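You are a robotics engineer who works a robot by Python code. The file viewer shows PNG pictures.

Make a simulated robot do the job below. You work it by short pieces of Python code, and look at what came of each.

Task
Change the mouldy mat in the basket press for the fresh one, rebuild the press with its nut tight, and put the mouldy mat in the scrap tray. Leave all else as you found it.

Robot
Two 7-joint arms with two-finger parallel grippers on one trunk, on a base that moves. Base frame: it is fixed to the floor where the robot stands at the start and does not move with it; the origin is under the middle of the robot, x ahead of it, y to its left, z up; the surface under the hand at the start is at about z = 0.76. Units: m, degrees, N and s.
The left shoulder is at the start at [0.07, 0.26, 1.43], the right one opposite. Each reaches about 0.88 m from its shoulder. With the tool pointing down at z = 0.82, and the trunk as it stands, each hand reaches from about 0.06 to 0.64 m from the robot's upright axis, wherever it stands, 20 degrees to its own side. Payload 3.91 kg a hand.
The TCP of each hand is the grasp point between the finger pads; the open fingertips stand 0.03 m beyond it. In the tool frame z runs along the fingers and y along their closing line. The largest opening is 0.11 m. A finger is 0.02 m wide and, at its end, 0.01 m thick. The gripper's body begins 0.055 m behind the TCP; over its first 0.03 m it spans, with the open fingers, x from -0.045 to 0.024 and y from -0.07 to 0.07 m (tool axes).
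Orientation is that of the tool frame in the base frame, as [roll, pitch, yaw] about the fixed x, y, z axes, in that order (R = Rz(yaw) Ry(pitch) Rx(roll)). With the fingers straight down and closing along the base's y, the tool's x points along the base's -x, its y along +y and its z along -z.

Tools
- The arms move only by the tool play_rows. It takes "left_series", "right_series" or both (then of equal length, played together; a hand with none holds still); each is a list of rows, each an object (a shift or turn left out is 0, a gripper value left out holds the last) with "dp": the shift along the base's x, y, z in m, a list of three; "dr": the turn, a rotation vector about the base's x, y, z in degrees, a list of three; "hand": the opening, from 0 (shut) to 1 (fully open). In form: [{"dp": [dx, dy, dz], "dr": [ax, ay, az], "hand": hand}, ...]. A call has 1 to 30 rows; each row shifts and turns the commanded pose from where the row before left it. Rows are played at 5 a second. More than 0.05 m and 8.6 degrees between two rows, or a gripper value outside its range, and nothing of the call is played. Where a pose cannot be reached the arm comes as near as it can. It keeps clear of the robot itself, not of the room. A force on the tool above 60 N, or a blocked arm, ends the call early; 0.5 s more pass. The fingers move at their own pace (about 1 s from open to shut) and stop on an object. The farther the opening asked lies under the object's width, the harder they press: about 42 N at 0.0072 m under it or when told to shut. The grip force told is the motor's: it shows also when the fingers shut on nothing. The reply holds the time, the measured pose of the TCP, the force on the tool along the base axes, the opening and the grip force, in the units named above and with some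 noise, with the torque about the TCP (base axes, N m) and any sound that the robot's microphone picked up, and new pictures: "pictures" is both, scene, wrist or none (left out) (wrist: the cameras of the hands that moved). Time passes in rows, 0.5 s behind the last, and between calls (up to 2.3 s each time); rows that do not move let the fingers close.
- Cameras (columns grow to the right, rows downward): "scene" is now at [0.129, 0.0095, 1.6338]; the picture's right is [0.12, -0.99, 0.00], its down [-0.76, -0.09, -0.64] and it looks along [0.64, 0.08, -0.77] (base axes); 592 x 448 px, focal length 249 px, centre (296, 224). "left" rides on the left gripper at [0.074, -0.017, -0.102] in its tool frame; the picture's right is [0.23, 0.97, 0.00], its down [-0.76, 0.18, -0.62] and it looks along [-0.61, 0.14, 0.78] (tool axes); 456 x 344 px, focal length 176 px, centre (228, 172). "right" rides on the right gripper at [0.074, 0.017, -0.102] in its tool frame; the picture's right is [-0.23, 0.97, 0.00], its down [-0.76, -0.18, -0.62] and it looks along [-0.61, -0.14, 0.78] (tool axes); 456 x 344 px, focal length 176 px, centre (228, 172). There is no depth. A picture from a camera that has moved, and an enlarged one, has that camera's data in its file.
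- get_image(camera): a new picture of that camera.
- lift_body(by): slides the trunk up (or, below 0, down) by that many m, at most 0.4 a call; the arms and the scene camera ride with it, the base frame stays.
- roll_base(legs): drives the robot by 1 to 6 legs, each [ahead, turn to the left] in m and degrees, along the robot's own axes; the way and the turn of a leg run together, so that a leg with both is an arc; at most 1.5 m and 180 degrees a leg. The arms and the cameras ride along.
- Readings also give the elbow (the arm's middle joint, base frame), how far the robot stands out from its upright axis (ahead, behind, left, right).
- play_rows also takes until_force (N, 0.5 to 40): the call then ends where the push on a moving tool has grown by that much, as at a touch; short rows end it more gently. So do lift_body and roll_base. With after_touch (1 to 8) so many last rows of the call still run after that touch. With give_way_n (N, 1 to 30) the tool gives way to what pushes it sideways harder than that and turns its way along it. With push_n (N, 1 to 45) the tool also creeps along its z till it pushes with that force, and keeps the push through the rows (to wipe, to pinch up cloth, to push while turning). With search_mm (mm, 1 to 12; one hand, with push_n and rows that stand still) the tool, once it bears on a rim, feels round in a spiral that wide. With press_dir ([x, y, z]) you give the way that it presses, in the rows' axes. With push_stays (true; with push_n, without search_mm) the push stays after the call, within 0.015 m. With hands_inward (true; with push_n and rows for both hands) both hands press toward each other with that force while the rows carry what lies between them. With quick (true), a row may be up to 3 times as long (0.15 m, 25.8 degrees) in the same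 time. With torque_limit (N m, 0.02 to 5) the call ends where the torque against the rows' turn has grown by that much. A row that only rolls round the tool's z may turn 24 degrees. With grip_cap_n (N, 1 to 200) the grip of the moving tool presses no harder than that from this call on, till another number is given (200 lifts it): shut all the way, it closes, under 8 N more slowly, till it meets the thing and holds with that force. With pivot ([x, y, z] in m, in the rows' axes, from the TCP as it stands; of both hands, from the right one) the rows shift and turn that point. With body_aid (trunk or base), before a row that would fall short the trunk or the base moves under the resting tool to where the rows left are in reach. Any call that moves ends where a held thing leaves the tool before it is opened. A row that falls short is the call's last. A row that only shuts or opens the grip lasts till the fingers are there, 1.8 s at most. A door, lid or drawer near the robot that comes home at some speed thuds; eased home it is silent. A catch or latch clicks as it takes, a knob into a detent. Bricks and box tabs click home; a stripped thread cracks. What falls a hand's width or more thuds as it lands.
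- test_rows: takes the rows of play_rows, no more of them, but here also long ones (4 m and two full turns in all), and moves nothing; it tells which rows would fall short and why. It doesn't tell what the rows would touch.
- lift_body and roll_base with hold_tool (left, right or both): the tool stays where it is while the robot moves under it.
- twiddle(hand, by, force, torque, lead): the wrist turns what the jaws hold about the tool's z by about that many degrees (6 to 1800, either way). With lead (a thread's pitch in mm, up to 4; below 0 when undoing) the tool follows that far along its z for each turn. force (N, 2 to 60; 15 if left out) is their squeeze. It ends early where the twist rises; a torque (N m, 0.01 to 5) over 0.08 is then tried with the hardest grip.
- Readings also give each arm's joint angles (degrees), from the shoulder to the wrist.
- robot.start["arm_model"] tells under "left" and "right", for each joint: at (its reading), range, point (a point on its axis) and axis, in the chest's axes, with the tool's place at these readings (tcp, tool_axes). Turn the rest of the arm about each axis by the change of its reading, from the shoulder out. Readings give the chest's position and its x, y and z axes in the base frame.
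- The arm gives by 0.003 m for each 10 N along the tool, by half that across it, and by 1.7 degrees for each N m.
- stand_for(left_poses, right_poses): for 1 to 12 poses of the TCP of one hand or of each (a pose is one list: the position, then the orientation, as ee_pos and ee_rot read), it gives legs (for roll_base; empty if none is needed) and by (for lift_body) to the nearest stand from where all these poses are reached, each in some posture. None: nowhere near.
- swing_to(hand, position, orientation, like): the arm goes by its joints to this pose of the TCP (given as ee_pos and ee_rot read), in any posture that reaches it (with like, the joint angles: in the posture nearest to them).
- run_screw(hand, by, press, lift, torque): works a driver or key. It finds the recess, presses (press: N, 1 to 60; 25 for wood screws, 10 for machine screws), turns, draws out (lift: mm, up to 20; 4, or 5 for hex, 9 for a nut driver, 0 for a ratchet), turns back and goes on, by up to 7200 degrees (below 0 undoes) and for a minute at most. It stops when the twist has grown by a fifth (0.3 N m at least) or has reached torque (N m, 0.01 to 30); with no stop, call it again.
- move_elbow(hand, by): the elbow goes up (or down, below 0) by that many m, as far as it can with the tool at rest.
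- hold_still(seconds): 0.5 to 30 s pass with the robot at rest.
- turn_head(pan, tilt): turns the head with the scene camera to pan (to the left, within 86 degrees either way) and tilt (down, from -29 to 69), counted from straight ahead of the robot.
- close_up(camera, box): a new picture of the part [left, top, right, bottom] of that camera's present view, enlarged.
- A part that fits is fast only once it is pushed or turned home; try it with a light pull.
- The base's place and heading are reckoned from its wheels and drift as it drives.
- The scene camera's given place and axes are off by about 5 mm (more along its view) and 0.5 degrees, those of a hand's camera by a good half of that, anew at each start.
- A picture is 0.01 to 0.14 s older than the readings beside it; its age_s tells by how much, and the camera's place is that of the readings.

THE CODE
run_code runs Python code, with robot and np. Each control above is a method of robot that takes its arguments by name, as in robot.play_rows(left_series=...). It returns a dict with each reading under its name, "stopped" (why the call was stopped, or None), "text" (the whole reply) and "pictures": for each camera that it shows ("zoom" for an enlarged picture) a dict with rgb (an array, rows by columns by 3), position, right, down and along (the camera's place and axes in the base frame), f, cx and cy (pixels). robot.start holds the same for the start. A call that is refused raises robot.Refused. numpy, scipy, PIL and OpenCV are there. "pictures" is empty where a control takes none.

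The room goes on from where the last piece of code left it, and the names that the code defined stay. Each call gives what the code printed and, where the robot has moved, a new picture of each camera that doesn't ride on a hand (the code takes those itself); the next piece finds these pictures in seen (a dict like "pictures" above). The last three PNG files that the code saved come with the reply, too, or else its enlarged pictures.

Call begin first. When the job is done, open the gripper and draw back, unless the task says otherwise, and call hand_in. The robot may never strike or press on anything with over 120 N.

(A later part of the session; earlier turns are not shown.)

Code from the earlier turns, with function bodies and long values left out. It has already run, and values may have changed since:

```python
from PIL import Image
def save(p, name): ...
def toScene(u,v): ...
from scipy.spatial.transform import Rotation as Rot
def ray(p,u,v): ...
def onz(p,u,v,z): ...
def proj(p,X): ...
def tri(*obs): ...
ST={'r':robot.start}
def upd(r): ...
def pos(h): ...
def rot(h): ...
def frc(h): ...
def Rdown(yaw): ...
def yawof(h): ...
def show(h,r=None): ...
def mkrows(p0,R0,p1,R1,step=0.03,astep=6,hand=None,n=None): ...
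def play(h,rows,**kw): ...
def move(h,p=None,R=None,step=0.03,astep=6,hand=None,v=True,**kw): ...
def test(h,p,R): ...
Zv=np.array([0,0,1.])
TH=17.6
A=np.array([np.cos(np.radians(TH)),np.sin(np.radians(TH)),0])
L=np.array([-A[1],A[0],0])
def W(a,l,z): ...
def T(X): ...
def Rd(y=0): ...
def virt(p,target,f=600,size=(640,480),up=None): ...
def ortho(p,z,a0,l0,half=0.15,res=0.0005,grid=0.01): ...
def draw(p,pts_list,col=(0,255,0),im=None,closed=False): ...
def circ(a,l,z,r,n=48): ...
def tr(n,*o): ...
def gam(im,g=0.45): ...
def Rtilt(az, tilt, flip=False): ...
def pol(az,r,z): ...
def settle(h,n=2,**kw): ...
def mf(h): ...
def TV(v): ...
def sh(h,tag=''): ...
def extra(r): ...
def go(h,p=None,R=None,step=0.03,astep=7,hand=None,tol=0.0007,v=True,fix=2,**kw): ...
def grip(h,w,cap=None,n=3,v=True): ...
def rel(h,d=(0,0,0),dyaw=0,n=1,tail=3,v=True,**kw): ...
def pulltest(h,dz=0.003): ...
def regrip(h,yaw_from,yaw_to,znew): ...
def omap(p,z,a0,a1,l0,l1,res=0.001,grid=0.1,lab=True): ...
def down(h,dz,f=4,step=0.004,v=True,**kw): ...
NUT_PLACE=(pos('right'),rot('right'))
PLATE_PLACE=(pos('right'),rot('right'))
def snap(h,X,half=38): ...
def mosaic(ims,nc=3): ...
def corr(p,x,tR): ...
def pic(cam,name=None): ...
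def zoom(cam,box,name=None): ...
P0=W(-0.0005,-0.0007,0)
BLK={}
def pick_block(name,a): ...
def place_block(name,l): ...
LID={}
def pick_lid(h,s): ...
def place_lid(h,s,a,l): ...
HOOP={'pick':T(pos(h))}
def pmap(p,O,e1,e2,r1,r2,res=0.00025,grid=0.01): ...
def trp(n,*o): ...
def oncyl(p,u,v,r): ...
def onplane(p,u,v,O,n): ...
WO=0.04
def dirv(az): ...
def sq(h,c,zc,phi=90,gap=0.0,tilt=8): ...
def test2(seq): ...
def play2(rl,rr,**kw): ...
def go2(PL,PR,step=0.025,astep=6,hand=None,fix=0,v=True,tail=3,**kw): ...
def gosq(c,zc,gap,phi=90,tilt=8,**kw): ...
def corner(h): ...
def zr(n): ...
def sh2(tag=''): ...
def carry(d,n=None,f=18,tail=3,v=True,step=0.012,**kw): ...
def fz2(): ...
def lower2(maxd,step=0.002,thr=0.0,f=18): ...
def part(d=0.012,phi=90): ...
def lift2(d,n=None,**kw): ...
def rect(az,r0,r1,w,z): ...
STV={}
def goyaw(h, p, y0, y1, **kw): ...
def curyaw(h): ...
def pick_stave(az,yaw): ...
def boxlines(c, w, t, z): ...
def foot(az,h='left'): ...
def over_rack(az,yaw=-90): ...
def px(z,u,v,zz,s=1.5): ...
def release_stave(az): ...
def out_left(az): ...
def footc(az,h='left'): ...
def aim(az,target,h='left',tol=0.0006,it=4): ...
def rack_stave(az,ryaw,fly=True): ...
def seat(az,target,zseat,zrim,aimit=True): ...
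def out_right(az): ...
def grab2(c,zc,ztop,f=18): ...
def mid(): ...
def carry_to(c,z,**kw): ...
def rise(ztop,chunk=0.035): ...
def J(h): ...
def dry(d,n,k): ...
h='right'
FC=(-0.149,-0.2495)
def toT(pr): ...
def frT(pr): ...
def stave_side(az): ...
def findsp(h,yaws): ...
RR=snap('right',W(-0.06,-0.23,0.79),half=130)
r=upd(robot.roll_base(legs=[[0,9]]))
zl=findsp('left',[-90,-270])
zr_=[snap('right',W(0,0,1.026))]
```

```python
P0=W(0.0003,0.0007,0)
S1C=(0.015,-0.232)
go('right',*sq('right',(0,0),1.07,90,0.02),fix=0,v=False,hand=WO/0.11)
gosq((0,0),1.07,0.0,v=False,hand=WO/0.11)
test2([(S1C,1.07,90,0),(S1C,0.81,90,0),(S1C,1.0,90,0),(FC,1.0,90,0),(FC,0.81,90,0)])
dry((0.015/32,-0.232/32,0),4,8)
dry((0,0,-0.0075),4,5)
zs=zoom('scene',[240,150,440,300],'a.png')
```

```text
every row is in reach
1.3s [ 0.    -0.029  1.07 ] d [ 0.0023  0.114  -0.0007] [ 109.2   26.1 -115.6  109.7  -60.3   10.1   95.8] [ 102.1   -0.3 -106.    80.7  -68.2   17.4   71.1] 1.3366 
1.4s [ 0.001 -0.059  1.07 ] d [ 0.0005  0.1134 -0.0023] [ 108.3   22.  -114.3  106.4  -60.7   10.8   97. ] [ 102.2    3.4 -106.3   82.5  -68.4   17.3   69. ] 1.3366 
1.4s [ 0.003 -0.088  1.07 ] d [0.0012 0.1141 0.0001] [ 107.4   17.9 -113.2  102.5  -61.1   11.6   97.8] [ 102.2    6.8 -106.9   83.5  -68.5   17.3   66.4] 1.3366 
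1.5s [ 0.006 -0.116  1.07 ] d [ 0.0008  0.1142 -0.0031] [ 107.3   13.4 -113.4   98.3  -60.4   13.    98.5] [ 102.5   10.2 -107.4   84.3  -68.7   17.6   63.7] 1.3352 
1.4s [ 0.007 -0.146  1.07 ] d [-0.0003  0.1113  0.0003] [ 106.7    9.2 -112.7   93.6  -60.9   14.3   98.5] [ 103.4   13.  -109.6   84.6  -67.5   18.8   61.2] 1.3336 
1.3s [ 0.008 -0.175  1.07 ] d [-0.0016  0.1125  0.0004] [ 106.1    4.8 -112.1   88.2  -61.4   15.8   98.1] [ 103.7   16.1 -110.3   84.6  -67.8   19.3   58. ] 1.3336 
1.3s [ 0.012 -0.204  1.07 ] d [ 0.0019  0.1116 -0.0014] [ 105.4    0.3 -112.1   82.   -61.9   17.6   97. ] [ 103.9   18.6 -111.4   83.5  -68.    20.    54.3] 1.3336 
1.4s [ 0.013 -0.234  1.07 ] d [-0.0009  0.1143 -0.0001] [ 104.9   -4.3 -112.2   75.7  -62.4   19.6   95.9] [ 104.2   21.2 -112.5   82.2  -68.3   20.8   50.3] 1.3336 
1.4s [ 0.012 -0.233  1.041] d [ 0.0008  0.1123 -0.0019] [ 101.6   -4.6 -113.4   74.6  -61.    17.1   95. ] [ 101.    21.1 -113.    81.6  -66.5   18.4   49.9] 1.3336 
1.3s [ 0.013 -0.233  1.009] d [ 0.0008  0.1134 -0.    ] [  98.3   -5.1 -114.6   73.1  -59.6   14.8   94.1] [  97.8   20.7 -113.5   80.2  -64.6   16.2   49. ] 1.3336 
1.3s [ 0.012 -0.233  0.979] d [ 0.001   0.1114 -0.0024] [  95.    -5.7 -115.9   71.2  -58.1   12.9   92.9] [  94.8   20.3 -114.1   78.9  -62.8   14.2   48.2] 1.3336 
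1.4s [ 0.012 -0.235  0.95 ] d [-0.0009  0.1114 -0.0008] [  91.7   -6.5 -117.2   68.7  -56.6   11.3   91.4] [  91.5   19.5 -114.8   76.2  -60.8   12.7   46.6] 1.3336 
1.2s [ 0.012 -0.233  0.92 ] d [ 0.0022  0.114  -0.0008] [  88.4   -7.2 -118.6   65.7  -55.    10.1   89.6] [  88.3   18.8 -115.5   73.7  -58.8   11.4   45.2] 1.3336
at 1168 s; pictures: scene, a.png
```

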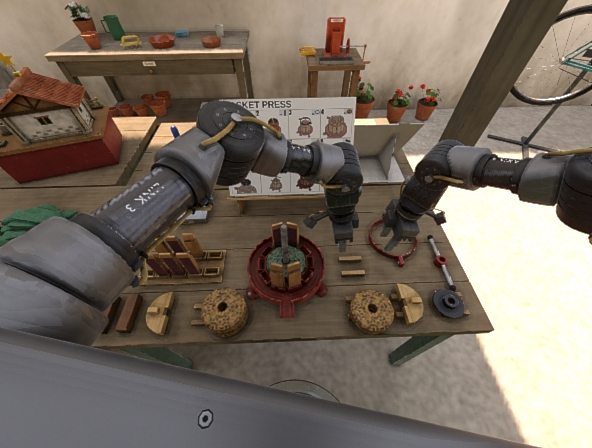

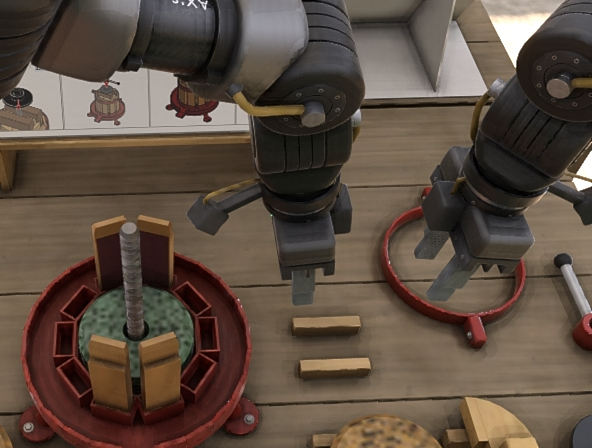

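```python
def armpts(h):
    m=robot.start['arm_model'][h]; q=J(h); pts=[np.array(p,float) for p in m['point']]+[np.array(m['tcp'],float)]; ax=[np.array(a,float) for a in m['axis']]
    for i in range(7):
        Rj=Rot.from_rotvec(ax[i]/np.linalg.norm(ax[i])*np.radians(q[i]-m['at'][i]))
        for k in range(i+1,8): pts[k]=pts[i]+Rj.apply(pts[k]-pts[i])
        for k in range(i+1,7): ax[k]=Rj.apply(ax[k])
    C=np.array(ST['r']['chest axes']); c0=np.array(ST['r']['chest position'])
    return [c0+C.T@p if np.linalg.norm(c0+C.T@pts[7]-pos(h))<np.linalg.norm(c0+C@pts[7]-pos(h)) else c0+C@p for p in pts]
def segd(X,p,q):
    t=np.clip((X-p)@(q-p)/((q-p)@(q-p)),0,1); return np.linalg.norm(X-p-t*(q-p))
for i in range(4):
    dry((0,0,-0.0068),4,1); P=armpts('left'); print([T(p).round(3) for p in P[3:]], round(segd(W(0,0,1.026),P[3],P[4]),3), round(segd(W(0,0,1.026),P[4],P[5]),3))
zs=zoom('scene',[240,180,440,330],'a.png')
lift2((0,0,0.14)); gosq(FC,0.95,0.0,v=False); 
gosq(FC,0.86,0.0,v=False)
dry((0.002,0.002,0.0075),4,7)
m=mid(); dry((-m[0]/32,-m[1]/32,0),4,8)
```

```text
1.4s [ 0.012 -0.234  0.893] d [-0.0001  0.1136 -0.0023] [  85.3   -8.3 -119.9   62.1  -53.6    9.5   87.8] [  85.4   17.8 -116.2   70.5  -57.    10.8   43.5] 1.3336 
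[array([-0.06 ,  0.074,  1.288]), array([ 0.001, -0.127,  1.184]), array([ 0.013, -0.137,  1.108]), array([ 0.013, -0.145,  1.054]), array([ 0.013, -0.164,  0.92 ])] 0.199 0.161
1.2s [ 0.013 -0.233  0.865] d [ 0.0029  0.1146 -0.0028] [  82.    -9.4 -121.4   58.   -52.     9.3   85.7] [  82.4   16.4 -116.9   66.7  -55.1   10.5   41.7] 1.3336 
[array([-0.066,  0.068,  1.266]), array([ 0.001, -0.127,  1.156]), array([ 0.014, -0.137,  1.08 ]), array([ 0.014, -0.144,  1.026]), array([ 0.013, -0.163,  0.892])] 0.176 0.148
1.4s [ 0.013 -0.234  0.839] d [ 0.0011  0.1128 -0.0002] [  77.9  -11.3 -123.5   51.7  -49.9   10.    82.9] [  78.6   14.6 -118.    61.3  -52.7   10.8   39.2] 1.3417 
[array([-0.079,  0.059,  1.248]), array([-0.001, -0.129,  1.132]), array([ 0.012, -0.138,  1.056]), array([ 0.012, -0.145,  1.001]), array([ 0.012, -0.164,  0.868])] 0.159 0.141
1.3s [ 0.012 -0.233  0.812] d [-0.0017  0.1128  0.0001] [  74.4  -12.9 -125.3   45.9  -48.3   11.1   80.5] [  75.6   12.6 -118.9   55.9  -50.8   11.7   37.1] 1.3417 
[array([-0.09 ,  0.051,  1.227]), array([-0.002, -0.128,  1.105]), array([ 0.013, -0.136,  1.029]), array([ 0.013, -0.144,  0.975]), array([ 0.012, -0.163,  0.841])] 0.14 0.136
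1.3s [-0.141 -0.242  0.89 ] d [-0.0013  0.1123  0.0015] [  82.2   -9.7 -115.1   89.2  -58.5  -10.1  110.4] [  82.2   34.7 -114.7  107.6  -56.9  -10.2   56.8] 1.344 
1.3s [-0.133 -0.235  0.921] d [0.0002 0.1129 0.0037] [  85.5   -7.5 -112.4   93.2  -60.9   -8.6  112.1] [  85.4   34.  -112.8  109.6  -60.    -7.9   60.1] 1.344 
1.2s [-0.125 -0.226  0.949] d [0.0002 0.1142 0.0018] [  89.6   -5.6 -111.    96.7  -61.8   -6.   113.9] [  89.7   33.1 -112.   111.5  -62.1   -4.6   63.4] 1.3407 
1.3s [-0.117 -0.219  0.98 ] d [-0.0014  0.1145  0.001 ] [  92.8   -3.7 -108.5   99.5  -63.8   -3.6  115. ] [  92.8   32.2 -110.   112.4  -64.6   -1.4   66. ] 1.3407 
1.3s [-0.11 -0.21  1.01] d [ 0.0002  0.1147 -0.0004] [  95.8   -1.5 -106.1  101.8  -65.6   -0.9  115.5] [  95.9   31.2 -107.9  112.9  -66.9    2.    68.2] 1.3407 
1.2s [-0.101 -0.202  1.04 ] d [-0.0007  0.1144  0.0003] [  98.7    0.2 -104.9  103.2  -66.3    1.8  115.6] [  98.4   29.9 -106.2  112.3  -68.7    5.1   69.5] 1.346 
1.2s [-0.093 -0.194  1.07 ] d [-0.0021  0.1133  0.0007] [ 101.7    2.3 -102.6  104.5  -68.     5.   115.5] [ 101.3   28.6 -104.2  111.6  -70.6    8.8   70.7] 1.346 
1.3s [-0.08 -0.17  1.07] d [-0.0011  0.1149  0.0018] [ 101.7    6.2 -102.9  106.7  -68.1    4.8  113.5] [ 100.8   24.6 -103.5  108.5  -70.7    9.1   71.9] 1.346 
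1.2s [-0.069 -0.145  1.07 ] d [ 0.0012  0.1133 -0.0007] [ 101.8   10.2 -103.2  108.7  -68.2    4.7  111.4] [ 100.3   20.6 -102.8  105.6  -70.9    9.4   72.9] 1.346 
1.2s [-0.057 -0.12   1.07 ] d [-0.0005  0.1145  0.0023] [ 102.8   14.1 -104.7  110.4  -67.2    5.2  109.1] [ 100.7   16.5 -103.3  102.   -70.1   10.3   73.8] 1.3452 
1.4s [-0.045 -0.097  1.07 ] d [0.0004 0.1143 0.0017] [ 102.8   17.9 -105.1  111.5  -67.4    5.2  106.3] [ 100.3   12.4 -102.9   97.9  -70.3   10.9   73.9] 1.3451 
1.4s [-0.035 -0.073  1.071] d [-0.      0.1139  0.0007] [ 102.8   21.6 -105.6  112.2  -67.6    5.3  103.2] [ 100.     8.3 -102.7   93.2  -70.5   11.7   73.5] 1.3451 
1.3s [-0.023 -0.048  1.07 ] d [-0.0006  0.116   0.001 ] [ 102.9   25.5 -106.1  112.5  -67.9    5.6   99.7] [  99.7    4.3 -102.7   88.1  -70.6   12.6   72.7] 1.3451 
1.4s [-0.012 -0.023  1.07 ] d [-0.0006  0.1143  0.0033] [ 104.1   28.8 -108.   112.4  -67.     6.6   96.1] [  99.6   -0.1 -102.9   82.6  -70.7   13.8   71.7] 1.3449 
1.2s [-0.     0.002  1.07 ] d [0.0003 0.1138 0.0009] [ 104.2   32.2 -108.6  111.5  -67.4    7.1   91.9] [  99.5   -4.4 -103.3   76.6  -70.8   15.4   70.3] 1.345
at 1198 s; pictures: scene, a.png
```

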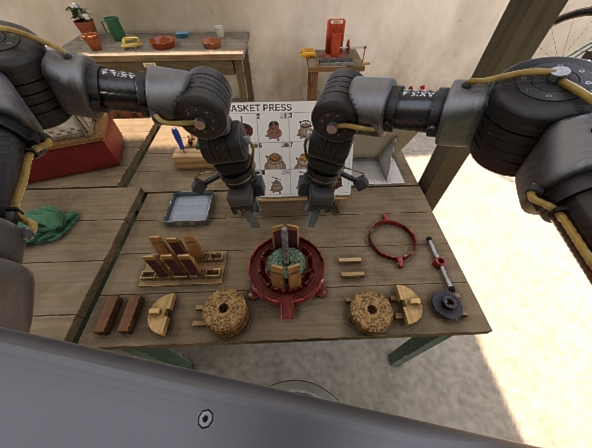

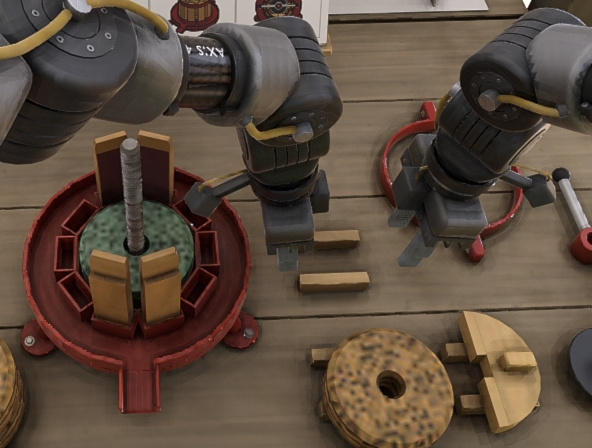

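```python
FQ=26
def check2(r):
    cl,cr=corner('left'),corner('right'); span=np.linalg.norm((cl-cr)[:2]); Fs=TV(mf('left')+mf('right'))
    print(mid(),'span %.4f dz %.4f'%(span,(cl-cr)[2]),'sq %.0f'%TV(mf('left'))[1],'Fsum',Fs.round(1),'ch',r['chest position'][2],extra(r))
    return span,Fs
def carry_safe(tgt,vmax=0.006,seg=0.06,f=None,fz=(-7,-1.8)):
    tgt=np.array(tgt,float)
    for k in range(20):
        d=tgt-mid(); D=np.linalg.norm(d)
        if D<0.0015: break
        last=D<=seg*1.25
        if not last: d=d*seg/D; D=seg
        n=max(2,int(np.ceil(D/vmax))+2); w=np.ones(n); w[0]=w[-1]=0.33
        if n>4: w[1]=w[-2]=0.67
        w/=w.sum(); dp=d[0]*A+d[1]*L+d[2]*Zv
        rows=[{'dp':list(map(float,dp*x))} for x in w]+zr(2)
        r=play2([dict(x) for x in rows],[dict(x) for x in rows],push_n=f or FQ,hands_inward=True)
        span,Fs=check2(r)
        assert not r['stopped'] and 0.106<span<0.122 and fz[0]<Fs[2]<fz[1] and not extra(r), 'carry check'
        if last: break
gosq((0,0),1.0,0.016,v=False)
gosq((0,0),0.90,0.012,v=False,step=0.015,until_force=5)
r=gosq((0,0),0.845,0.008,fix=1,step=0.008,until_force=4); assert not r['stopped']
ZT={}
for h in ('left','right'):
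    st=down(h,0.016,f=3,step=0.002); ZT[h]=corner(h)[2]; print(h,corner(h))
```

```text
e0.0017 l T [-0.0004  0.0799  0.8744] yaw -90.3 z [-0.001 -0.139 -0.99 ] F [0.  0.2 0.2] M [-0.03 -0.01 -0.02] op 0.0406 g 0.0 J7 72.6  
 r T [-0.0008 -0.0809  0.8734] yaw 89.8 z [ 0.002  0.139 -0.99 ] F [-0.1  0.1  0.1] M [ 0.    0.01 -0.01] op 0.0405 g 0.1 J7 56.0  
down stopped in row 5 (left hand): the force on the tool changed by as much as was asked; the commanded pose now lies on the row's line, as far along as the tool got l T [-0.      0.079   0.8674] yaw -90.3 z [-0.001 -0.139 -0.99 ] F [-0.4 -0.   0.4] M [ 0.02 -0.01 -0.01] op 0.0402 g 0.1 J7 71.8  
left [-0.0001  0.0649  0.8391]
down stopped in row 5 (right hand): the force on the tool changed by as much as was asked; the commanded pose now lies on the row's line, as far along as the tool got r T [-0.0006 -0.0801  0.8674] yaw 89.9 z [ 0.002  0.139 -0.99 ] F [-0.3  0.   0.7] M [-0.04  0.01 -0.03] op 0.0405 g 0.5 J7 55.2  
right [-0.0006 -0.066   0.8391]
at 1213 s; pictures: scene
```

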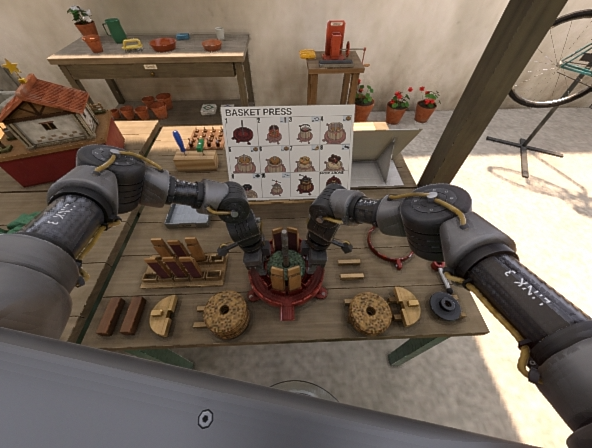

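```python
TL=3.5
lift2((0,0,0.006))
def test2t(seq,tilt): test2([tuple(s)+(tilt,) for s in seq])
test2t([((0,0),0.845,90,0.008),((0,0),0.838,90,-0.012),((0,0),1.08,90,-0.012),(S1C,1.08,90,-0.012),(S1C,0.81,90,-0.012)],TL)
r=gosq((0,0),0.846,0.008,tilt=TL,fix=1,astep=2,until_force=4); assert not r['stopped']
for h in ('left','right'):
    st=down(h,0.016,f=3,step=0.002); ZT[h]=corner(h)[2]; print(h,corner(h))
Pl,Pr=armpts('left'),armpts('right'); print([round(np.linalg.norm(a-b),3) for a,b in zip(Pl,Pr)])
zs=zoom('scene',[235,200,345,283],'a.png')
```

```text
every row is in reach
e0.0016 l T [0.0009 0.0772 0.874 ] yaw -90.0 z [-0.002 -0.061 -0.998] F [-0.1 -0.3 -0. ] M [-0.   -0.01 -0.03] op 0.0405 g 0.1 J7 76.7  
 r T [-0.0002 -0.0771  0.8763] yaw 89.8 z [ 0.004  0.059 -0.998] F [-0.1  0.1 -0.2] M [-0.01  0.03  0.02] op 0.0405 g 0.1 J7 57.9  
down stopped in row 7 (left hand): the force on the tool changed by as much as was asked; the commanded pose now lies on the row's line, as far along as the tool got l T [-0.0007  0.0765  0.8662] yaw -90.0 z [-0.002 -0.061 -0.998] F [-0.2 -0.2  0.7] M [ 0.01 -0.   -0.02] op 0.0405 g 0.2 J7 76.0  
left [-0.0008  0.0647  0.8369]
down stopped in row 7 (right hand): the force on the tool changed by as much as was asked; the commanded pose now lies on the row's line, as far along as the tool got r T [-0.0007 -0.0764  0.8675] yaw 89.8 z [ 0.004  0.059 -0.998] F [0.  0.5 0.7] M [-0.    0.03 -0.02] op 0.0402 g 0.3 J7 56.9  
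right [-0.0006 -0.0646  0.8381]
[np.float64(0.375), np.float64(0.52), np.float64(0.541), np.float64(0.538), np.float64(0.186), np.float64(0.176), np.float64(0.17), np.float64(0.153)]
at 1221 s; pictures: scene, a.png
```

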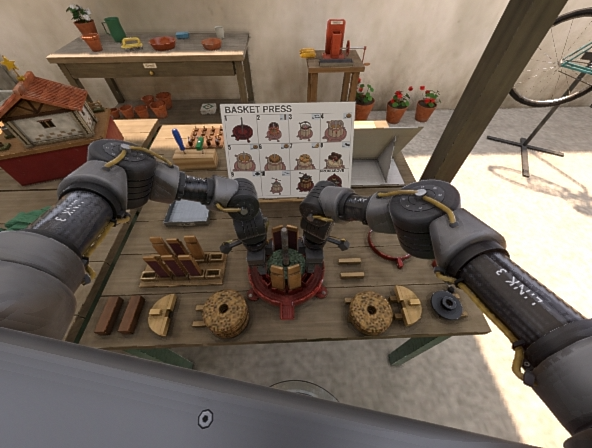

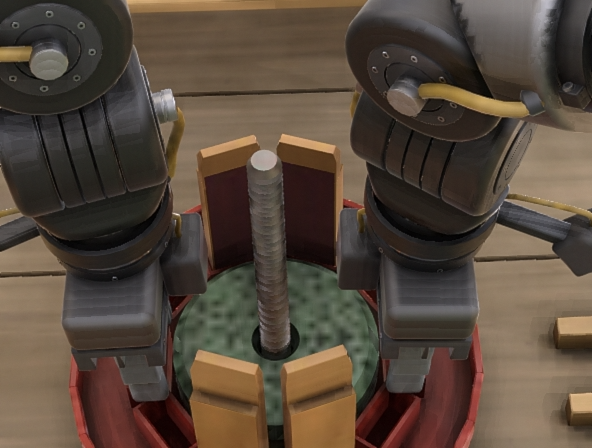

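```python
lift2((0,0,0.001)); sh2()
r=play2(zr(18),zr(18),push_n=FQ,hands_inward=True); sh2('sq')
i0=[snap(h,W(0,s*0.06,0.84),half=45) for h,s in (('left',1),('right',-1))]
m=mid(); carry_safe([m[0],m[1],m[2]+0.014],vmax=0.003)
upd(robot.hold_still(seconds=3)); sh2('hold')
i1=[snap(h,W(0,s*0.06,0.853),half=45) for h,s in (('left',1),('right',-1))]
Image.fromarray(gam(mosaic([x['rgb'] for x in i0+i1],2),0.6)).save('a.png')
```

```text
l T [-0.0022  0.0758  0.867 ] yaw -90.0 z [-0.002 -0.061 -0.998] F [-0.  -0.1  0.1] M [-0.01 -0.01  0.02] op 0.0404 g 0.1 J7 76.1  
 r T [-0.0001 -0.0768  0.8669] yaw 89.8 z [ 0.004  0.059 -0.998] F [0.3 0.3 0. ] M [-0.02  0.01 -0.03] op 0.0402 g 0.1 J7 57.0  
   mid [-0.0011 -0.0005  0.8376] span 0.129 dz 0.0001
sq l T [-0.0011  0.0668  0.867 ] yaw -89.8 z [ 0.    -0.023 -1.   ] F [ 0.6 22.9  4.3] M [ 0.73  0.02 -0.06] op 0.0405 g 0.4 J7 77.9  
sq r T [-0.0006 -0.0672  0.8672] yaw 89.8 z [ 0.002  0.023 -1.   ] F [ -1.6 -20.6   1.2] M [-0.7   0.07  0.16] op 0.0406 g 0.2 J7 56.6  
   mid [-0.0007 -0.0002  0.8373] span 0.1127 dz -0.0002
[ 0.0005 -0.0004  0.8496] span 0.1128 dz -0.0017 sq 26 Fsum [-0.1  0.3 -3.7] ch 1.3497 
hold l T [-0.0001  0.0665  0.8784] yaw -89.8 z [-0.002 -0.021 -1.   ] F [ 1.7 25.9 -1.6] M [ 0.72 -0.03  0.  ] op 0.0408 g 1.1 J7 79.0  
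hold r T [ 0.001  -0.0674  0.8801] yaw 89.8 z [ 0.004  0.019 -1.   ] F [ -1.6 -25.9  -1.6] M [-0.75  0.06  0.2 ] op 0.0407 g 1.0 J7 57.8  
   mid [ 0.0005 -0.0005  0.8495] span 0.1127 dz -0.0017
at 1231 s; pictures: scene, a.png
```

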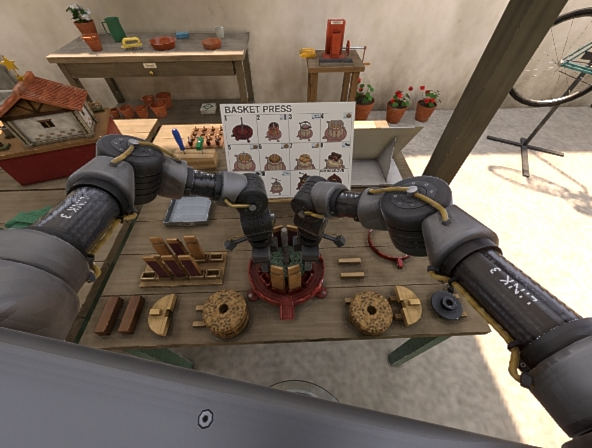

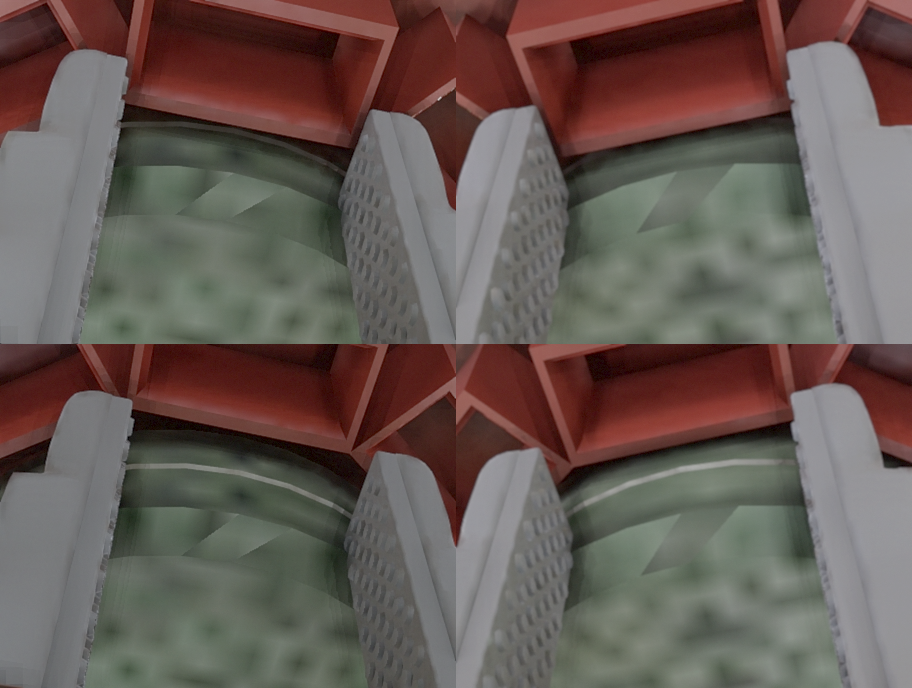

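```python
carry_safe([0,0,1.068],vmax=0.005,seg=0.045)
i2=[snap(h,W(0,s*0.06,1.071),half=45) for h,s in (('left',1),('right',-1))]
Image.fromarray(gam(mosaic([x['rgb'] for x in i1+i2],2),0.6)).save('a.png')
```

```text
[ 0.001  -0.0004  0.8944] span 0.1126 dz -0.0024 sq 26 Fsum [-0.  -0.1 -3.1] ch 1.3497 
[ 0.0003 -0.0017  0.9395] span 0.1114 dz 0.0009 sq 26 Fsum [ 0.  -0.1 -3.2] ch 1.3497 
[ 0.0008 -0.0009  0.9843] span 0.1125 dz -0.0006 sq 26 Fsum [-0.4 -0.4 -3.4] ch 1.3497 
[ 0.0006 -0.0001  1.0293] span 0.1130 dz 0.0000 sq 26 Fsum [-0.3  0.3 -3.9] ch 1.3497 
[-0.0002  0.0005  1.0673] span 0.1149 dz -0.0016 sq 26 Fsum [ 0.5 -0.3 -3.4] ch 1.3497
at 1245 s; pictures: scene, a.png
```

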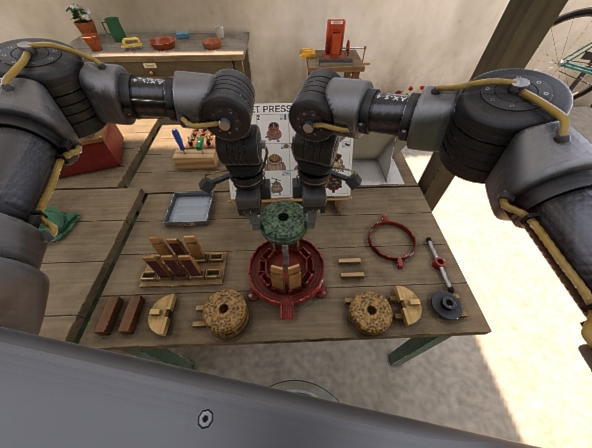

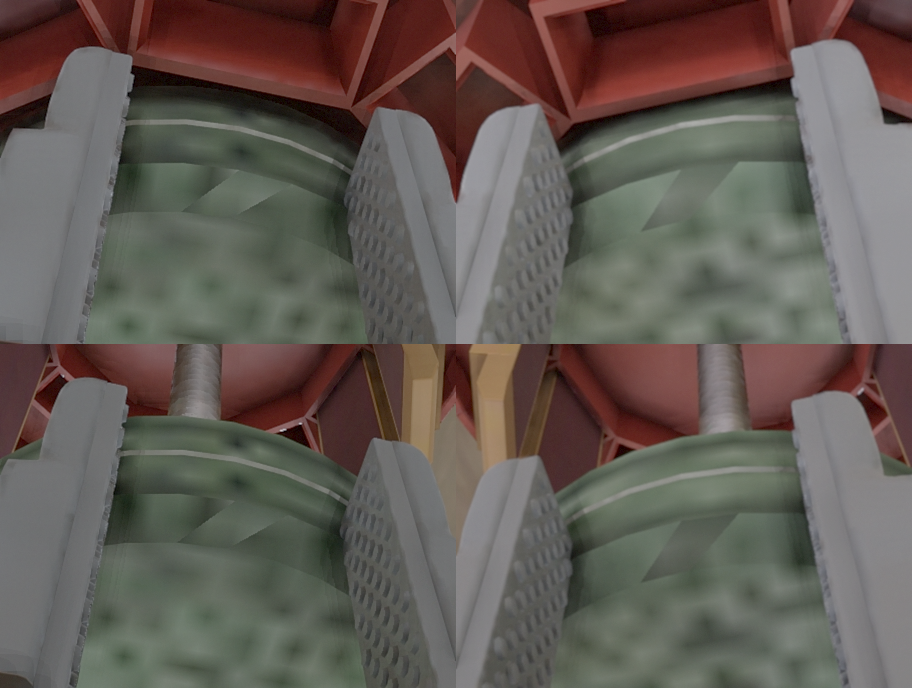

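```python
carry_safe([0.005,-0.11,1.067],vmax=0.005)
carry_safe([0.015,-0.228,0.97],vmax=0.005)
carry_safe([0.015,-0.228,0.815],vmax=0.006)
ok=lower2(0.02,f=FQ); MOULD=mid(); assert ok
part(0.022); lift2((0,0,0.13)); sh2()
```

```text
[ 0.0017 -0.0596  1.067 ] span 0.1132 dz 0.0005 sq 27 Fsum [ 0.2  0.5 -4.1] ch 1.3497 
[ 0.0056 -0.1105  1.0669] span 0.1125 dz -0.0006 sq 26 Fsum [ 0.2 -0.4 -3.4] ch 1.3497 
[ 0.0098 -0.1584  1.0291] span 0.1115 dz -0.0004 sq 26 Fsum [ 0.2  0.  -3.6] ch 1.3497 
[ 0.0133 -0.2028  0.9911] span 0.1127 dz -0.0021 sq 26 Fsum [ 0.1 -0.3 -3.6] ch 1.3497 
[ 0.0134 -0.2276  0.9695] span 0.1130 dz -0.0011 sq 26 Fsum [ 0.2  0.7 -3.2] ch 1.3497 
[ 0.0159 -0.2284  0.9097] span 0.1121 dz -0.0022 sq 26 Fsum [ 0.5  0.  -4. ] ch 1.3497 
[ 0.015  -0.2287  0.8492] span 0.1120 dz 0.0012 sq 26 Fsum [-0.2  0.2 -3.6] ch 1.3497 
[ 0.0155 -0.2281  0.8164] span 0.1126 dz -0.0021 sq 27 Fsum [-0.1  0.6 -3.5] ch 1.3497 
  z 0.8137 Fz -4.0;  z 0.8127 Fz -3.6;  z 0.8100 Fz -4.1;  z 0.8086 Fz -2.1;  z 0.8089 Fz 3.3;
part l T [ 0.013  -0.1496  0.8368] yaw -90.0 z [ 0.    -0.061 -0.998] F [-0.1  0.   0.2] M [-0.01 -0.02  0.01] op 0.0405 g 0.1 J7 69.0  
part r T [ 0.0137 -0.3031  0.8363] yaw 89.9 z [ 0.004  0.061 -0.998] F [ 0.1 -0.2  0.2] M [ 0.    0.01 -0.01] op 0.0403 g 0.0 J7 32.1  
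   mid [ 0.0134 -0.2263  0.8072] span 0.1299 dz 0.0005
 l T [ 0.0162 -0.1494  0.966 ] yaw -90.0 z [-0.    -0.061 -0.998] F [-0.  -0.   0.3] M [-0.02  0.01  0.  ] op 0.0405 g 0.1 J7 80.5  
 r T [ 0.014  -0.3026  0.9665] yaw 89.9 z [ 0.004  0.061 -0.998] F [-0.  -0.2  0.4] M [-0.    0.02 -0.03] op 0.0403 g 0.1 J7 42.0  
   mid [ 0.0152 -0.226   0.9369] span 0.1296 dz -0.0005
at 1278 s; pictures: scene
```

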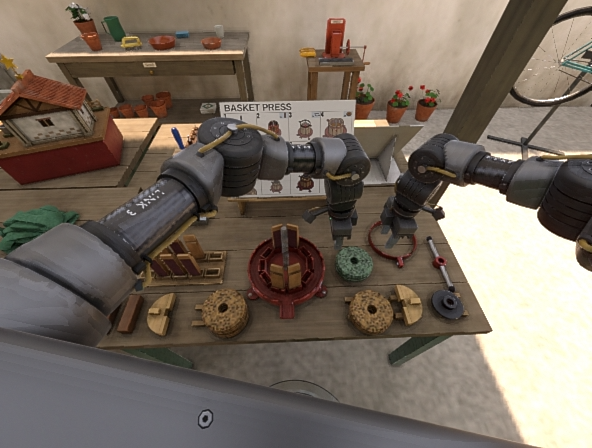

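```python
FC=(-0.150,-0.249)
def grab2(c,zc,ztop,f=FQ,tilt=TL):
    gosq(c,ztop,0.016,tilt=tilt,hand=WO/0.11,v=False)
    gosq(c,zc+0.04,0.012,tilt=tilt,v=False,step=0.02)
    r=gosq(c,zc,0.008,tilt=tilt,fix=1,step=0.008,until_force=4,v=False); assert not r['stopped'], r['stopped']
    play2(zr(20),zr(20),push_n=f,hands_inward=True); sh2('sq')
gosq((-0.08,-0.24),0.95,0.016,tilt=TL,v=False)
grab2(FC,0.805,0.93)
FRESH0=mid()
m=mid(); carry_safe([m[0],m[1],m[2]+0.015],vmax=0.003)
carry_safe([-0.12,-0.235,0.87],vmax=0.005)
carry_safe([-0.09,-0.19,1.066],vmax=0.005)
carry_safe([0.0003,-0.0003,1.066],vmax=0.005)
zs=zoom('scene',[240,185,330,253],'a.png')
```

```text
sq l T [-0.1476 -0.1809  0.8337] yaw -90.0 z [ 0.005 -0.023 -1.   ] F [-0.4 22.7  4.8] M [ 0.74  0.09 -0.16] op 0.0408 g 1.2 J7 97.6  
sq r T [-0.153  -0.3162  0.8339] yaw 90.0 z [-0.005  0.019 -1.   ] F [ -1.4 -21.7   2.1] M [-0.78  0.04  0.13] op 0.0407 g 1.9 J7 51.1  
   mid [-0.1503 -0.2486  0.804 ] span 0.1142 dz -0.0002
[-0.149  -0.2484  0.8151] span 0.1131 dz -0.0005 sq 26 Fsum [ 0.1  0.4 -4.2] ch 1.3471 
[-0.1202 -0.2356  0.8714] span 0.1121 dz 0.0002 sq 26 Fsum [ 0.  -0.1 -3.1] ch 1.3471 
[-0.1113 -0.2225  0.9285] span 0.1152 dz -0.0009 sq 26 Fsum [ 0.  -0.2 -4.6] ch 1.3471 
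[-0.1022 -0.2086  0.9852] span 0.1153 dz 0.0012 sq 26 Fsum [-0.  -0.5 -4. ] ch 1.3471 
[-0.093  -0.1948  1.044 ] span 0.1133 dz -0.0014 sq 27 Fsum [-0.1  0.5 -4. ] ch 1.3471 
[-0.0904 -0.1895  1.0659] span 0.1138 dz 0.0002 sq 27 Fsum [ 0.9 -0.3 -3.8] ch 1.3471 
[-0.064  -0.1356  1.0655] span 0.1142 dz 0.0011 sq 26 Fsum [ 0.2 -0.1 -3.7] ch 1.3471 
[-0.0382 -0.0813  1.066 ] span 0.1142 dz -0.0000 sq 26 Fsum [ 0.7  0.3 -3.2] ch 1.3471 
[-0.0113 -0.0261  1.0661] span 0.1142 dz 0.0005 sq 26 Fsum [ 0.2  0.2 -4.1] ch 1.3471 
[ 0.0002 -0.      1.0668] span 0.1137 dz -0.0006 sq 25 Fsum [ 0.5  0.3 -3.3] ch 1.3476
at 1321 s; pictures: scene, a.png
```

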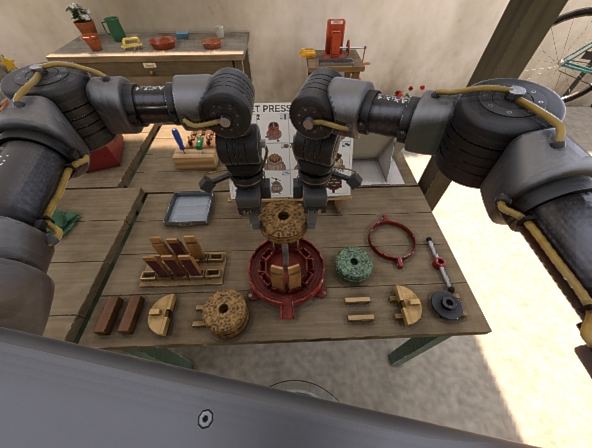

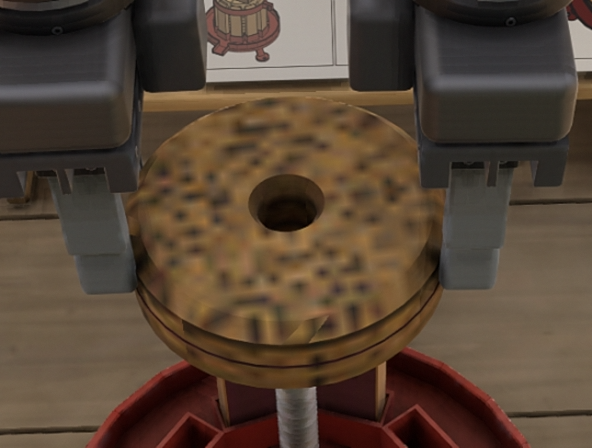

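```python
def thread_on(zend):
    z=mid()[2]
    for zz in [1.056,1.050,1.045,1.040,1.034,1.026,1.012,0.985,0.972,0.96,0.945,0.91,0.88,0.866,0.856,zend]:
        if zz<z-0.002 and zz>=zend: carry_safe([0.0003,-0.0003,zz],vmax=0.005,fz=(-7,-0.8)); z=zz
thread_on(0.845)
ok=lower2(0.016,step=0.0015,f=FQ); sh2()
zs=zoom('scene',[235,210,345,293],'a.png')
```

```text
[ 0.     -0.0014  1.0557] span 0.1144 dz 0.0008 sq 26 Fsum [-0.3  0.5 -4.4] ch 1.3476 
[0.0004 0.0003 1.0491] span 0.1133 dz 0.0009 sq 26 Fsum [-0.5  0.2 -3.9] ch 1.3476 
[-0.0002 -0.0008  1.0462] span 0.1135 dz -0.0000 sq 26 Fsum [ 0.7 -0.2 -4.2] ch 1.3476 
[-0.      0.0002  1.04  ] span 0.1126 dz -0.0003 sq 26 Fsum [-0.  -0.2 -3.2] ch 1.3476 
[ 0.0004 -0.0003  1.0338] span 0.1134 dz -0.0004 sq 25 Fsum [-0.6 -0.3 -4.6] ch 1.3476 
[0.0011 0.0001 1.0261] span 0.1141 dz 0.0002 sq 26 Fsum [ 0.1  0.3 -3.3] ch 1.3476 
[ 0.0002 -0.0004  1.0124] span 0.1134 dz 0.0005 sq 26 Fsum [-0.2  0.4 -3.8] ch 1.3476 
[ 0.0002 -0.0008  0.984 ] span 0.1133 dz 0.0010 sq 26 Fsum [-0.4 -0.4 -3.8] ch 1.3476 
[ 0.0013 -0.0011  0.9718] span 0.1133 dz -0.0007 sq 26 Fsum [-0.6 -0.4 -4.1] ch 1.3476 
[-0.0012  0.0006  0.9602] span 0.1127 dz -0.0002 sq 26 Fsum [-0.3  0.4 -3.9] ch 1.3476 
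[ 0.0003 -0.0002  0.9455] span 0.1125 dz 0.0004 sq 26 Fsum [-0.5 -0.4 -4.2] ch 1.3476 
[ 0.0011 -0.0003  0.9099] span 0.1134 dz -0.0002 sq 26 Fsum [ 0.4 -0.  -4. ] ch 1.3476 
[-0.      0.0007  0.8799] span 0.1149 dz 0.0001 sq 26 Fsum [-0.3 -0.5 -3.4] ch 1.3476 
[ 0.0008 -0.0007  0.8668] span 0.1139 dz 0.0008 sq 26 Fsum [-0.3 -0.1 -4.1] ch 1.3476 
[-0.0003 -0.0008  0.8546] span 0.1143 dz 0.0020 sq 26 Fsum [ 0.5 -0.1 -3.2] ch 1.3476 
[ 0.0007 -0.001   0.8452] span 0.1138 dz 0.0006 sq 26 Fsum [ 0.  -0.2 -3.2] ch 1.3476 
  z 0.8445 Fz -4.2;  z 0.8422 Fz -4.0;  z 0.8407 Fz -4.0;  z 0.8394 Fz -4.0;  z 0.8385 Fz -3.4;  z 0.8370 Fz -3.8;  z 0.8368 Fz 2.1;
 l T [0.0031 0.0675 0.8662] yaw -89.5 z [ 0.004 -0.019 -1.   ] F [ 3.9 26.6  2.3] M [ 0.79 -0.07  0.08] op 0.0412 g 3.6 J7 72.8  
 r T [-0.0004 -0.0671  0.867 ] yaw 90.1 z [-0.005  0.017 -1.   ] F [ -3.1 -25.8  -0.1] M [-0.77  0.08  0.35] op 0.0413 g 3.4 J7 50.6  
   mid [0.0014 0.0001 0.8368] span 0.1136 dz -0.0008
at 1355 s; pictures: scene, a.png
```

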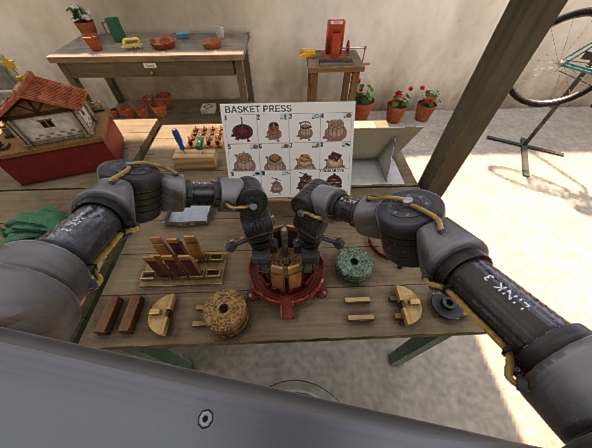

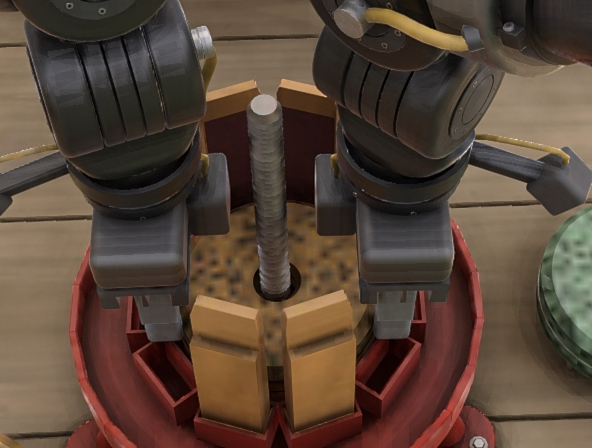

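```python
carry((0,0,0.002),n=1,f=FQ)
part(0.021)
lift2((0,0,0.03),n=4,until_force=6)
gosq((0,0),0.98,0.02,tilt=TL,v=False); gosq((0,0),1.07,0.03,tilt=TL,v=False)
zs=zoom('scene',[235,215,345,298],'a.png')
```

```text
carry l T [0.003  0.0674 0.8665] yaw -89.5 z [ 0.002 -0.021 -1.   ] F [ 3.6 25.5 -1.3] M [ 0.68 -0.11  0.08] op 0.0412 g 4.2 J7 72.9  
carry r T [-0.0005 -0.0673  0.8678] yaw 90.0 z [-0.005  0.014 -1.   ] F [ -3.9 -25.7  -2. ] M [-0.77  0.09  0.34] op 0.0413 g 3.7 J7 50.8  
   mid [ 0.0013 -0.0001  0.8373] span 0.1138 dz -0.0012
part l T [0.001  0.0755 0.8696] yaw -89.9 z [-0.002 -0.063 -0.998] F [ 0.1 -0.   0.3] M [ 0.02  0.02 -0.01] op 0.0402 g 0.0 J7 71.0  
part r T [ 0.0002 -0.0733  0.8701] yaw 90.0 z [-0.002  0.059 -0.998] F [ 0.  -0.7 -0.2] M [-0.02 -0.   -0.03] op 0.0402 g 0.1 J7 51.1  
   mid [0.0006 0.001  0.8405] span 0.1252 dz -0.0005
at 1363 s; pictures: scene, a.png
```

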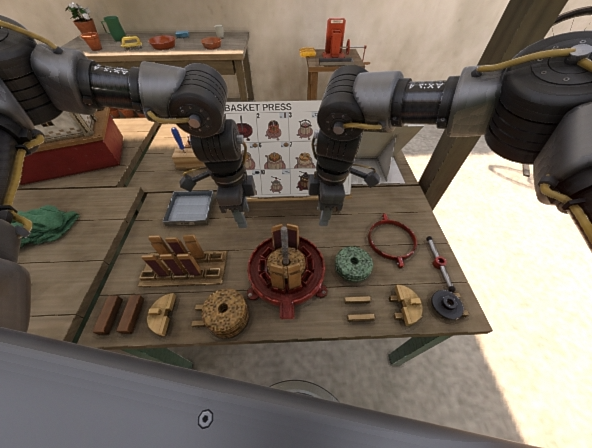

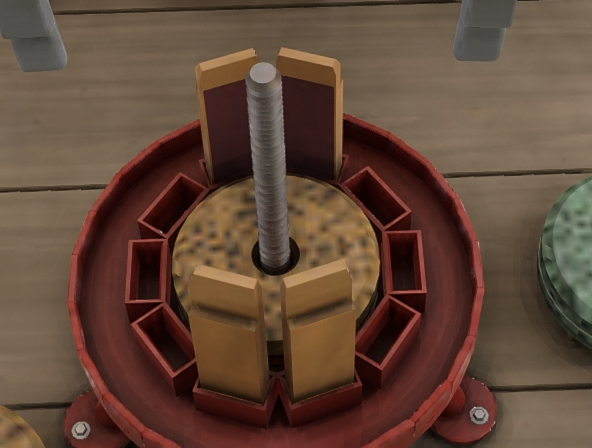

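```python
h='right'; MC=(0.0152,-0.2275)
go(h,W(MC[0],MC[1]+0.01,0.95),Rd(90),hand=1,fix=0,v=False)
z=snap(h,W(*MC,0.815),half=100)
Image.fromarray(gam(omap(z,0.8135,-0.065,0.095,-0.31,-0.15,res=0.00025,grid=0.02),0.7)).save('a.png')
```

```text
at 1365 s; pictures: scene, a.png
```

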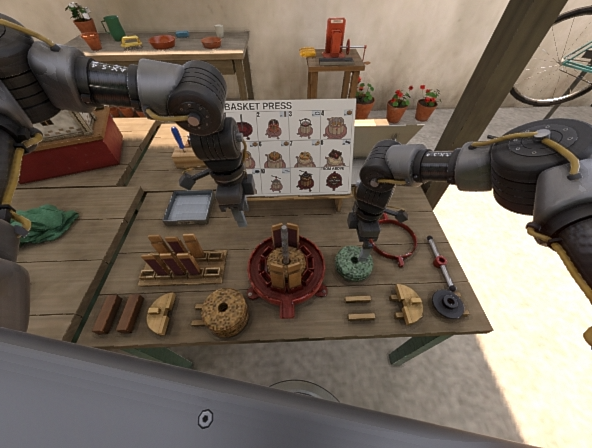

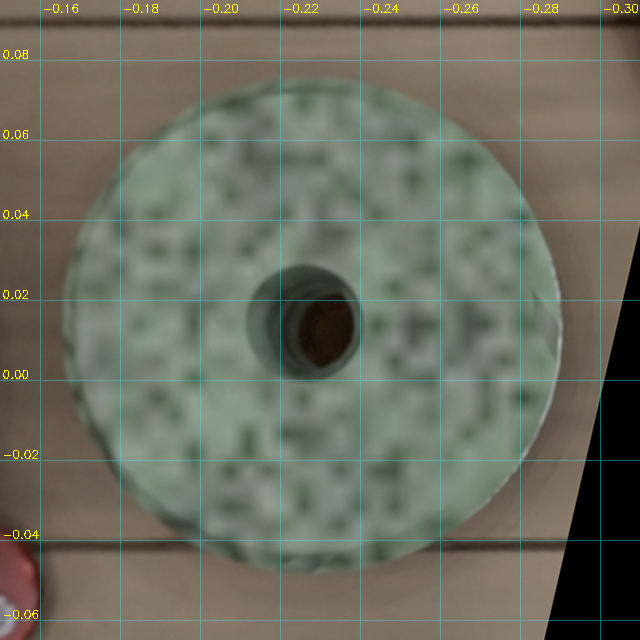

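```python
MC=(0.0138,-0.2275)
go(h,W(MC[0],MC[1]-0.047,0.87),Rd(90),v=False)
r=go(h,W(MC[0],MC[1]-0.047,0.8135),Rd(90),step=0.008,until_force=3); assert not r['stopped']
r=rel(h,d=(0,0.0105,0),n=7)
i0=snap(h,W(*MC,0.81),half=120)
grip(h,0.104,cap=200); grip(h,0.100); 
i1=snap(h,W(*MC,0.81),half=120)
Image.fromarray(gam(mosaic([i0['rgb'],i1['rgb']],2),0.7)).save('a.png')
```

```text
r T [ 0.0138 -0.2743  0.8138] yaw 89.9 z [ 0.005 -0.    -1.   ] F [-0.6  0.   0. ] M [0.03 0.03 0.  ] op 0.1101 g 0.1 J7 43.7  
 r T [ 0.0143 -0.2635  0.8133] yaw 90.0 z [ 0.005 -0.    -1.   ] F [-0.4 -0.7  0.4] M [-0.02  0.02  0.03] op 0.1101 g 0.1 J7 44.2  
grip r T [ 0.0144 -0.2634  0.8132] yaw 90.1 z [ 0.005  0.    -1.   ] F [-0.8 -0.2  0.4] M [-0.12  0.06 -0.02] op 0.1094 g 32.2 J7 44.1  
grip r T [ 0.0144 -0.2633  0.8133] yaw 90.1 z [ 0.003 -0.003 -1.   ] F [-0.4 -0.5  0.9] M [-0.11 -0.07 -0.01] op 0.1093 g 41.0 J7 44.1
at 1378 s; pictures: scene, a.png
```

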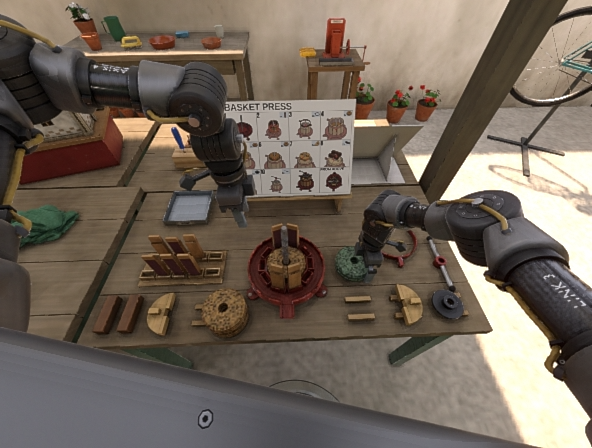

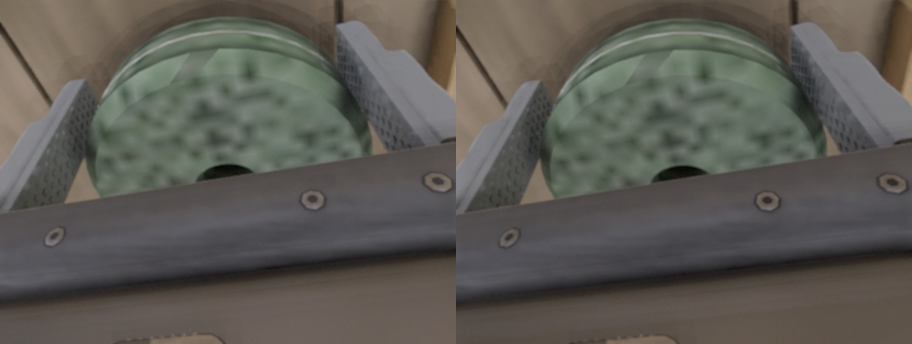

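```python
rel(h,d=(0,0,0.01),n=4)
upd(robot.hold_still(seconds=20)); sh(h)
for i in range(2):
    rel(h,d=(0,-0.012,0),n=1,tail=0,v=False); rel(h,d=(0,0.012,0),n=1,tail=1,v=False)
    rel(h,d=(0.01,0,0),n=1,tail=0,v=False); rel(h,d=(-0.01,0,0),n=1,tail=1,v=False)
settle(h,3); sh(h)
i2=snap(h,W(*MC,0.82),half=120)
Image.fromarray(gam(mosaic([i1['rgb'],i2['rgb']],2),0.7)).save('a.png')
```

```text
r T [ 0.0145 -0.2626  0.8232] yaw 90.1 z [ 0.003 -0.005 -1.   ] F [-0.  -0.2 -3.1] M [-0.14  0.02  0.02] op 0.1093 g 41.4 J7 45.0  
 r T [ 0.0145 -0.2625  0.8231] yaw 90.1 z [ 0.003 -0.005 -1.   ] F [ 0.  -0.1 -3.7] M [-0.12 -0.    0.  ] op 0.1092 g 41.3 J7 44.9  
 r T [ 0.0139 -0.265   0.823 ] yaw 90.0 z [ 0.003  0.002 -1.   ] F [ 0.1  0.5 -3.6] M [-0.16  0.02  0.02] op 0.1092 g 41.9 J7 44.0
at 1406 s; pictures: scene, a.png
```

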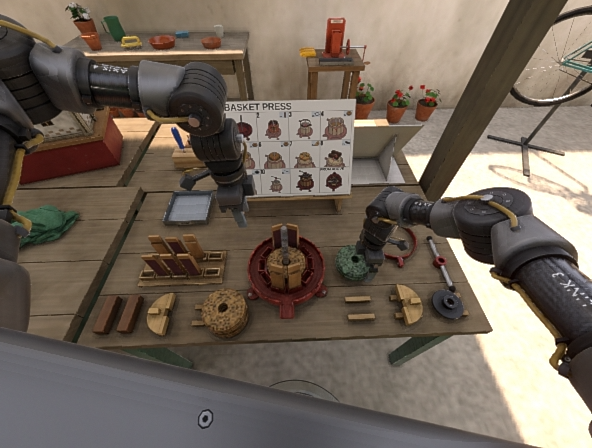

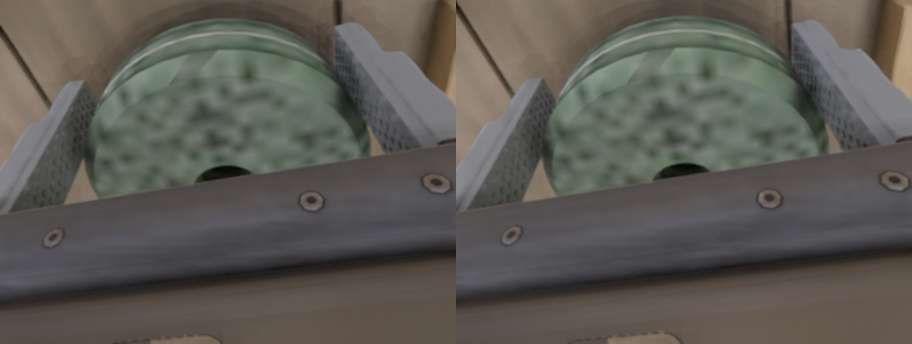

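```python
go(h,W(-0.129,-0.2625,0.826),Rd(90),step=0.008,fix=1)
st=down(h,0.02,f=4,step=0.002); rel(h,d=(0,0,-0.0008))
MOULD_TCP=T(pos(h))
grip(h,0.11); rel(h,d=(0,-0.008,0),n=3,v=False); rel(h,d=(0,0,0.13),n=6,v=False)
go(h,W(-0.129,-0.22,0.95),Rd(90),fix=0,v=False)
z=snap(h,W(-0.129,-0.226,0.815),half=100)
Image.fromarray(gam(omap(z,0.8135,-0.21,-0.05,-0.31,-0.15,res=0.00025,grid=0.02),0.7)).save('a.png')
go(h,W(-0.08,-0.25,1.09),Rd(90),fix=0,v=False,hand=0.06/0.11)
go('left',W(-0.08,0.15,1.10),Rd(-90),fix=0,v=False,hand=0.06/0.11)
r=upd(robot.roll_base(legs=[[0,15]])); print(r['robot x, y, heading'],r['stopped'],extra(r))
upd(robot.turn_head(pan=0,tilt=52))
zl=findsp('left',[-90,-270]); goyaw('left',W(-0.05,0.22,1.09),-270,-90)
zr_=findsp('right',[90,270]); goyaw('right',W(-0.05,-0.19,1.09),270,90)
Image.fromarray(mosaic([gam(omap(z,1.0258,-0.02,0.02,-0.02,0.02,res=0.0001,grid=0.01),0.7) for z in zl+zr_],4)).save('b.png')
```

```text
r T [-0.129  -0.2626  0.8258] yaw 89.9 z [-0.003 -0.002 -1.   ] F [-0.5 -0.1 -3.9] M [-0.11  0.   -0.02] op 0.1092 g 41.1 J7 62.4  
down stopped in row 9 (right hand): the force on the tool changed by as much as was asked; the commanded pose now lies on the row's line, as far along as the tool got r T [-0.1283 -0.2623  0.8136] yaw 89.9 z [-0.002 -0.002 -1.   ] F [ 0.2  0.1 -2.5] M [-0.12 -0.05 -0.04] op 0.1092 g 41.1 J7 60.8  
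 r T [-0.1283 -0.2623  0.8136] yaw 89.9 z [-0.002 -0.002 -1.   ] F [ 0.1  0.2 -2.7] M [-0.13 -0.08  0.01] op 0.1092 g 41.0 J7 60.8  
grip r T [-0.1299 -0.2624  0.8141] yaw 89.9 z [-0.002 -0.002 -1.   ] F [ 0.4 -0.2 -0.5] M [ 0.01 -0.04 -0.04] op 0.1102 g 0.1 J7 60.9  
[0.1852, -0.1019, 20.2] None
at 1456 s; pictures: scene, a.png, b.png
```

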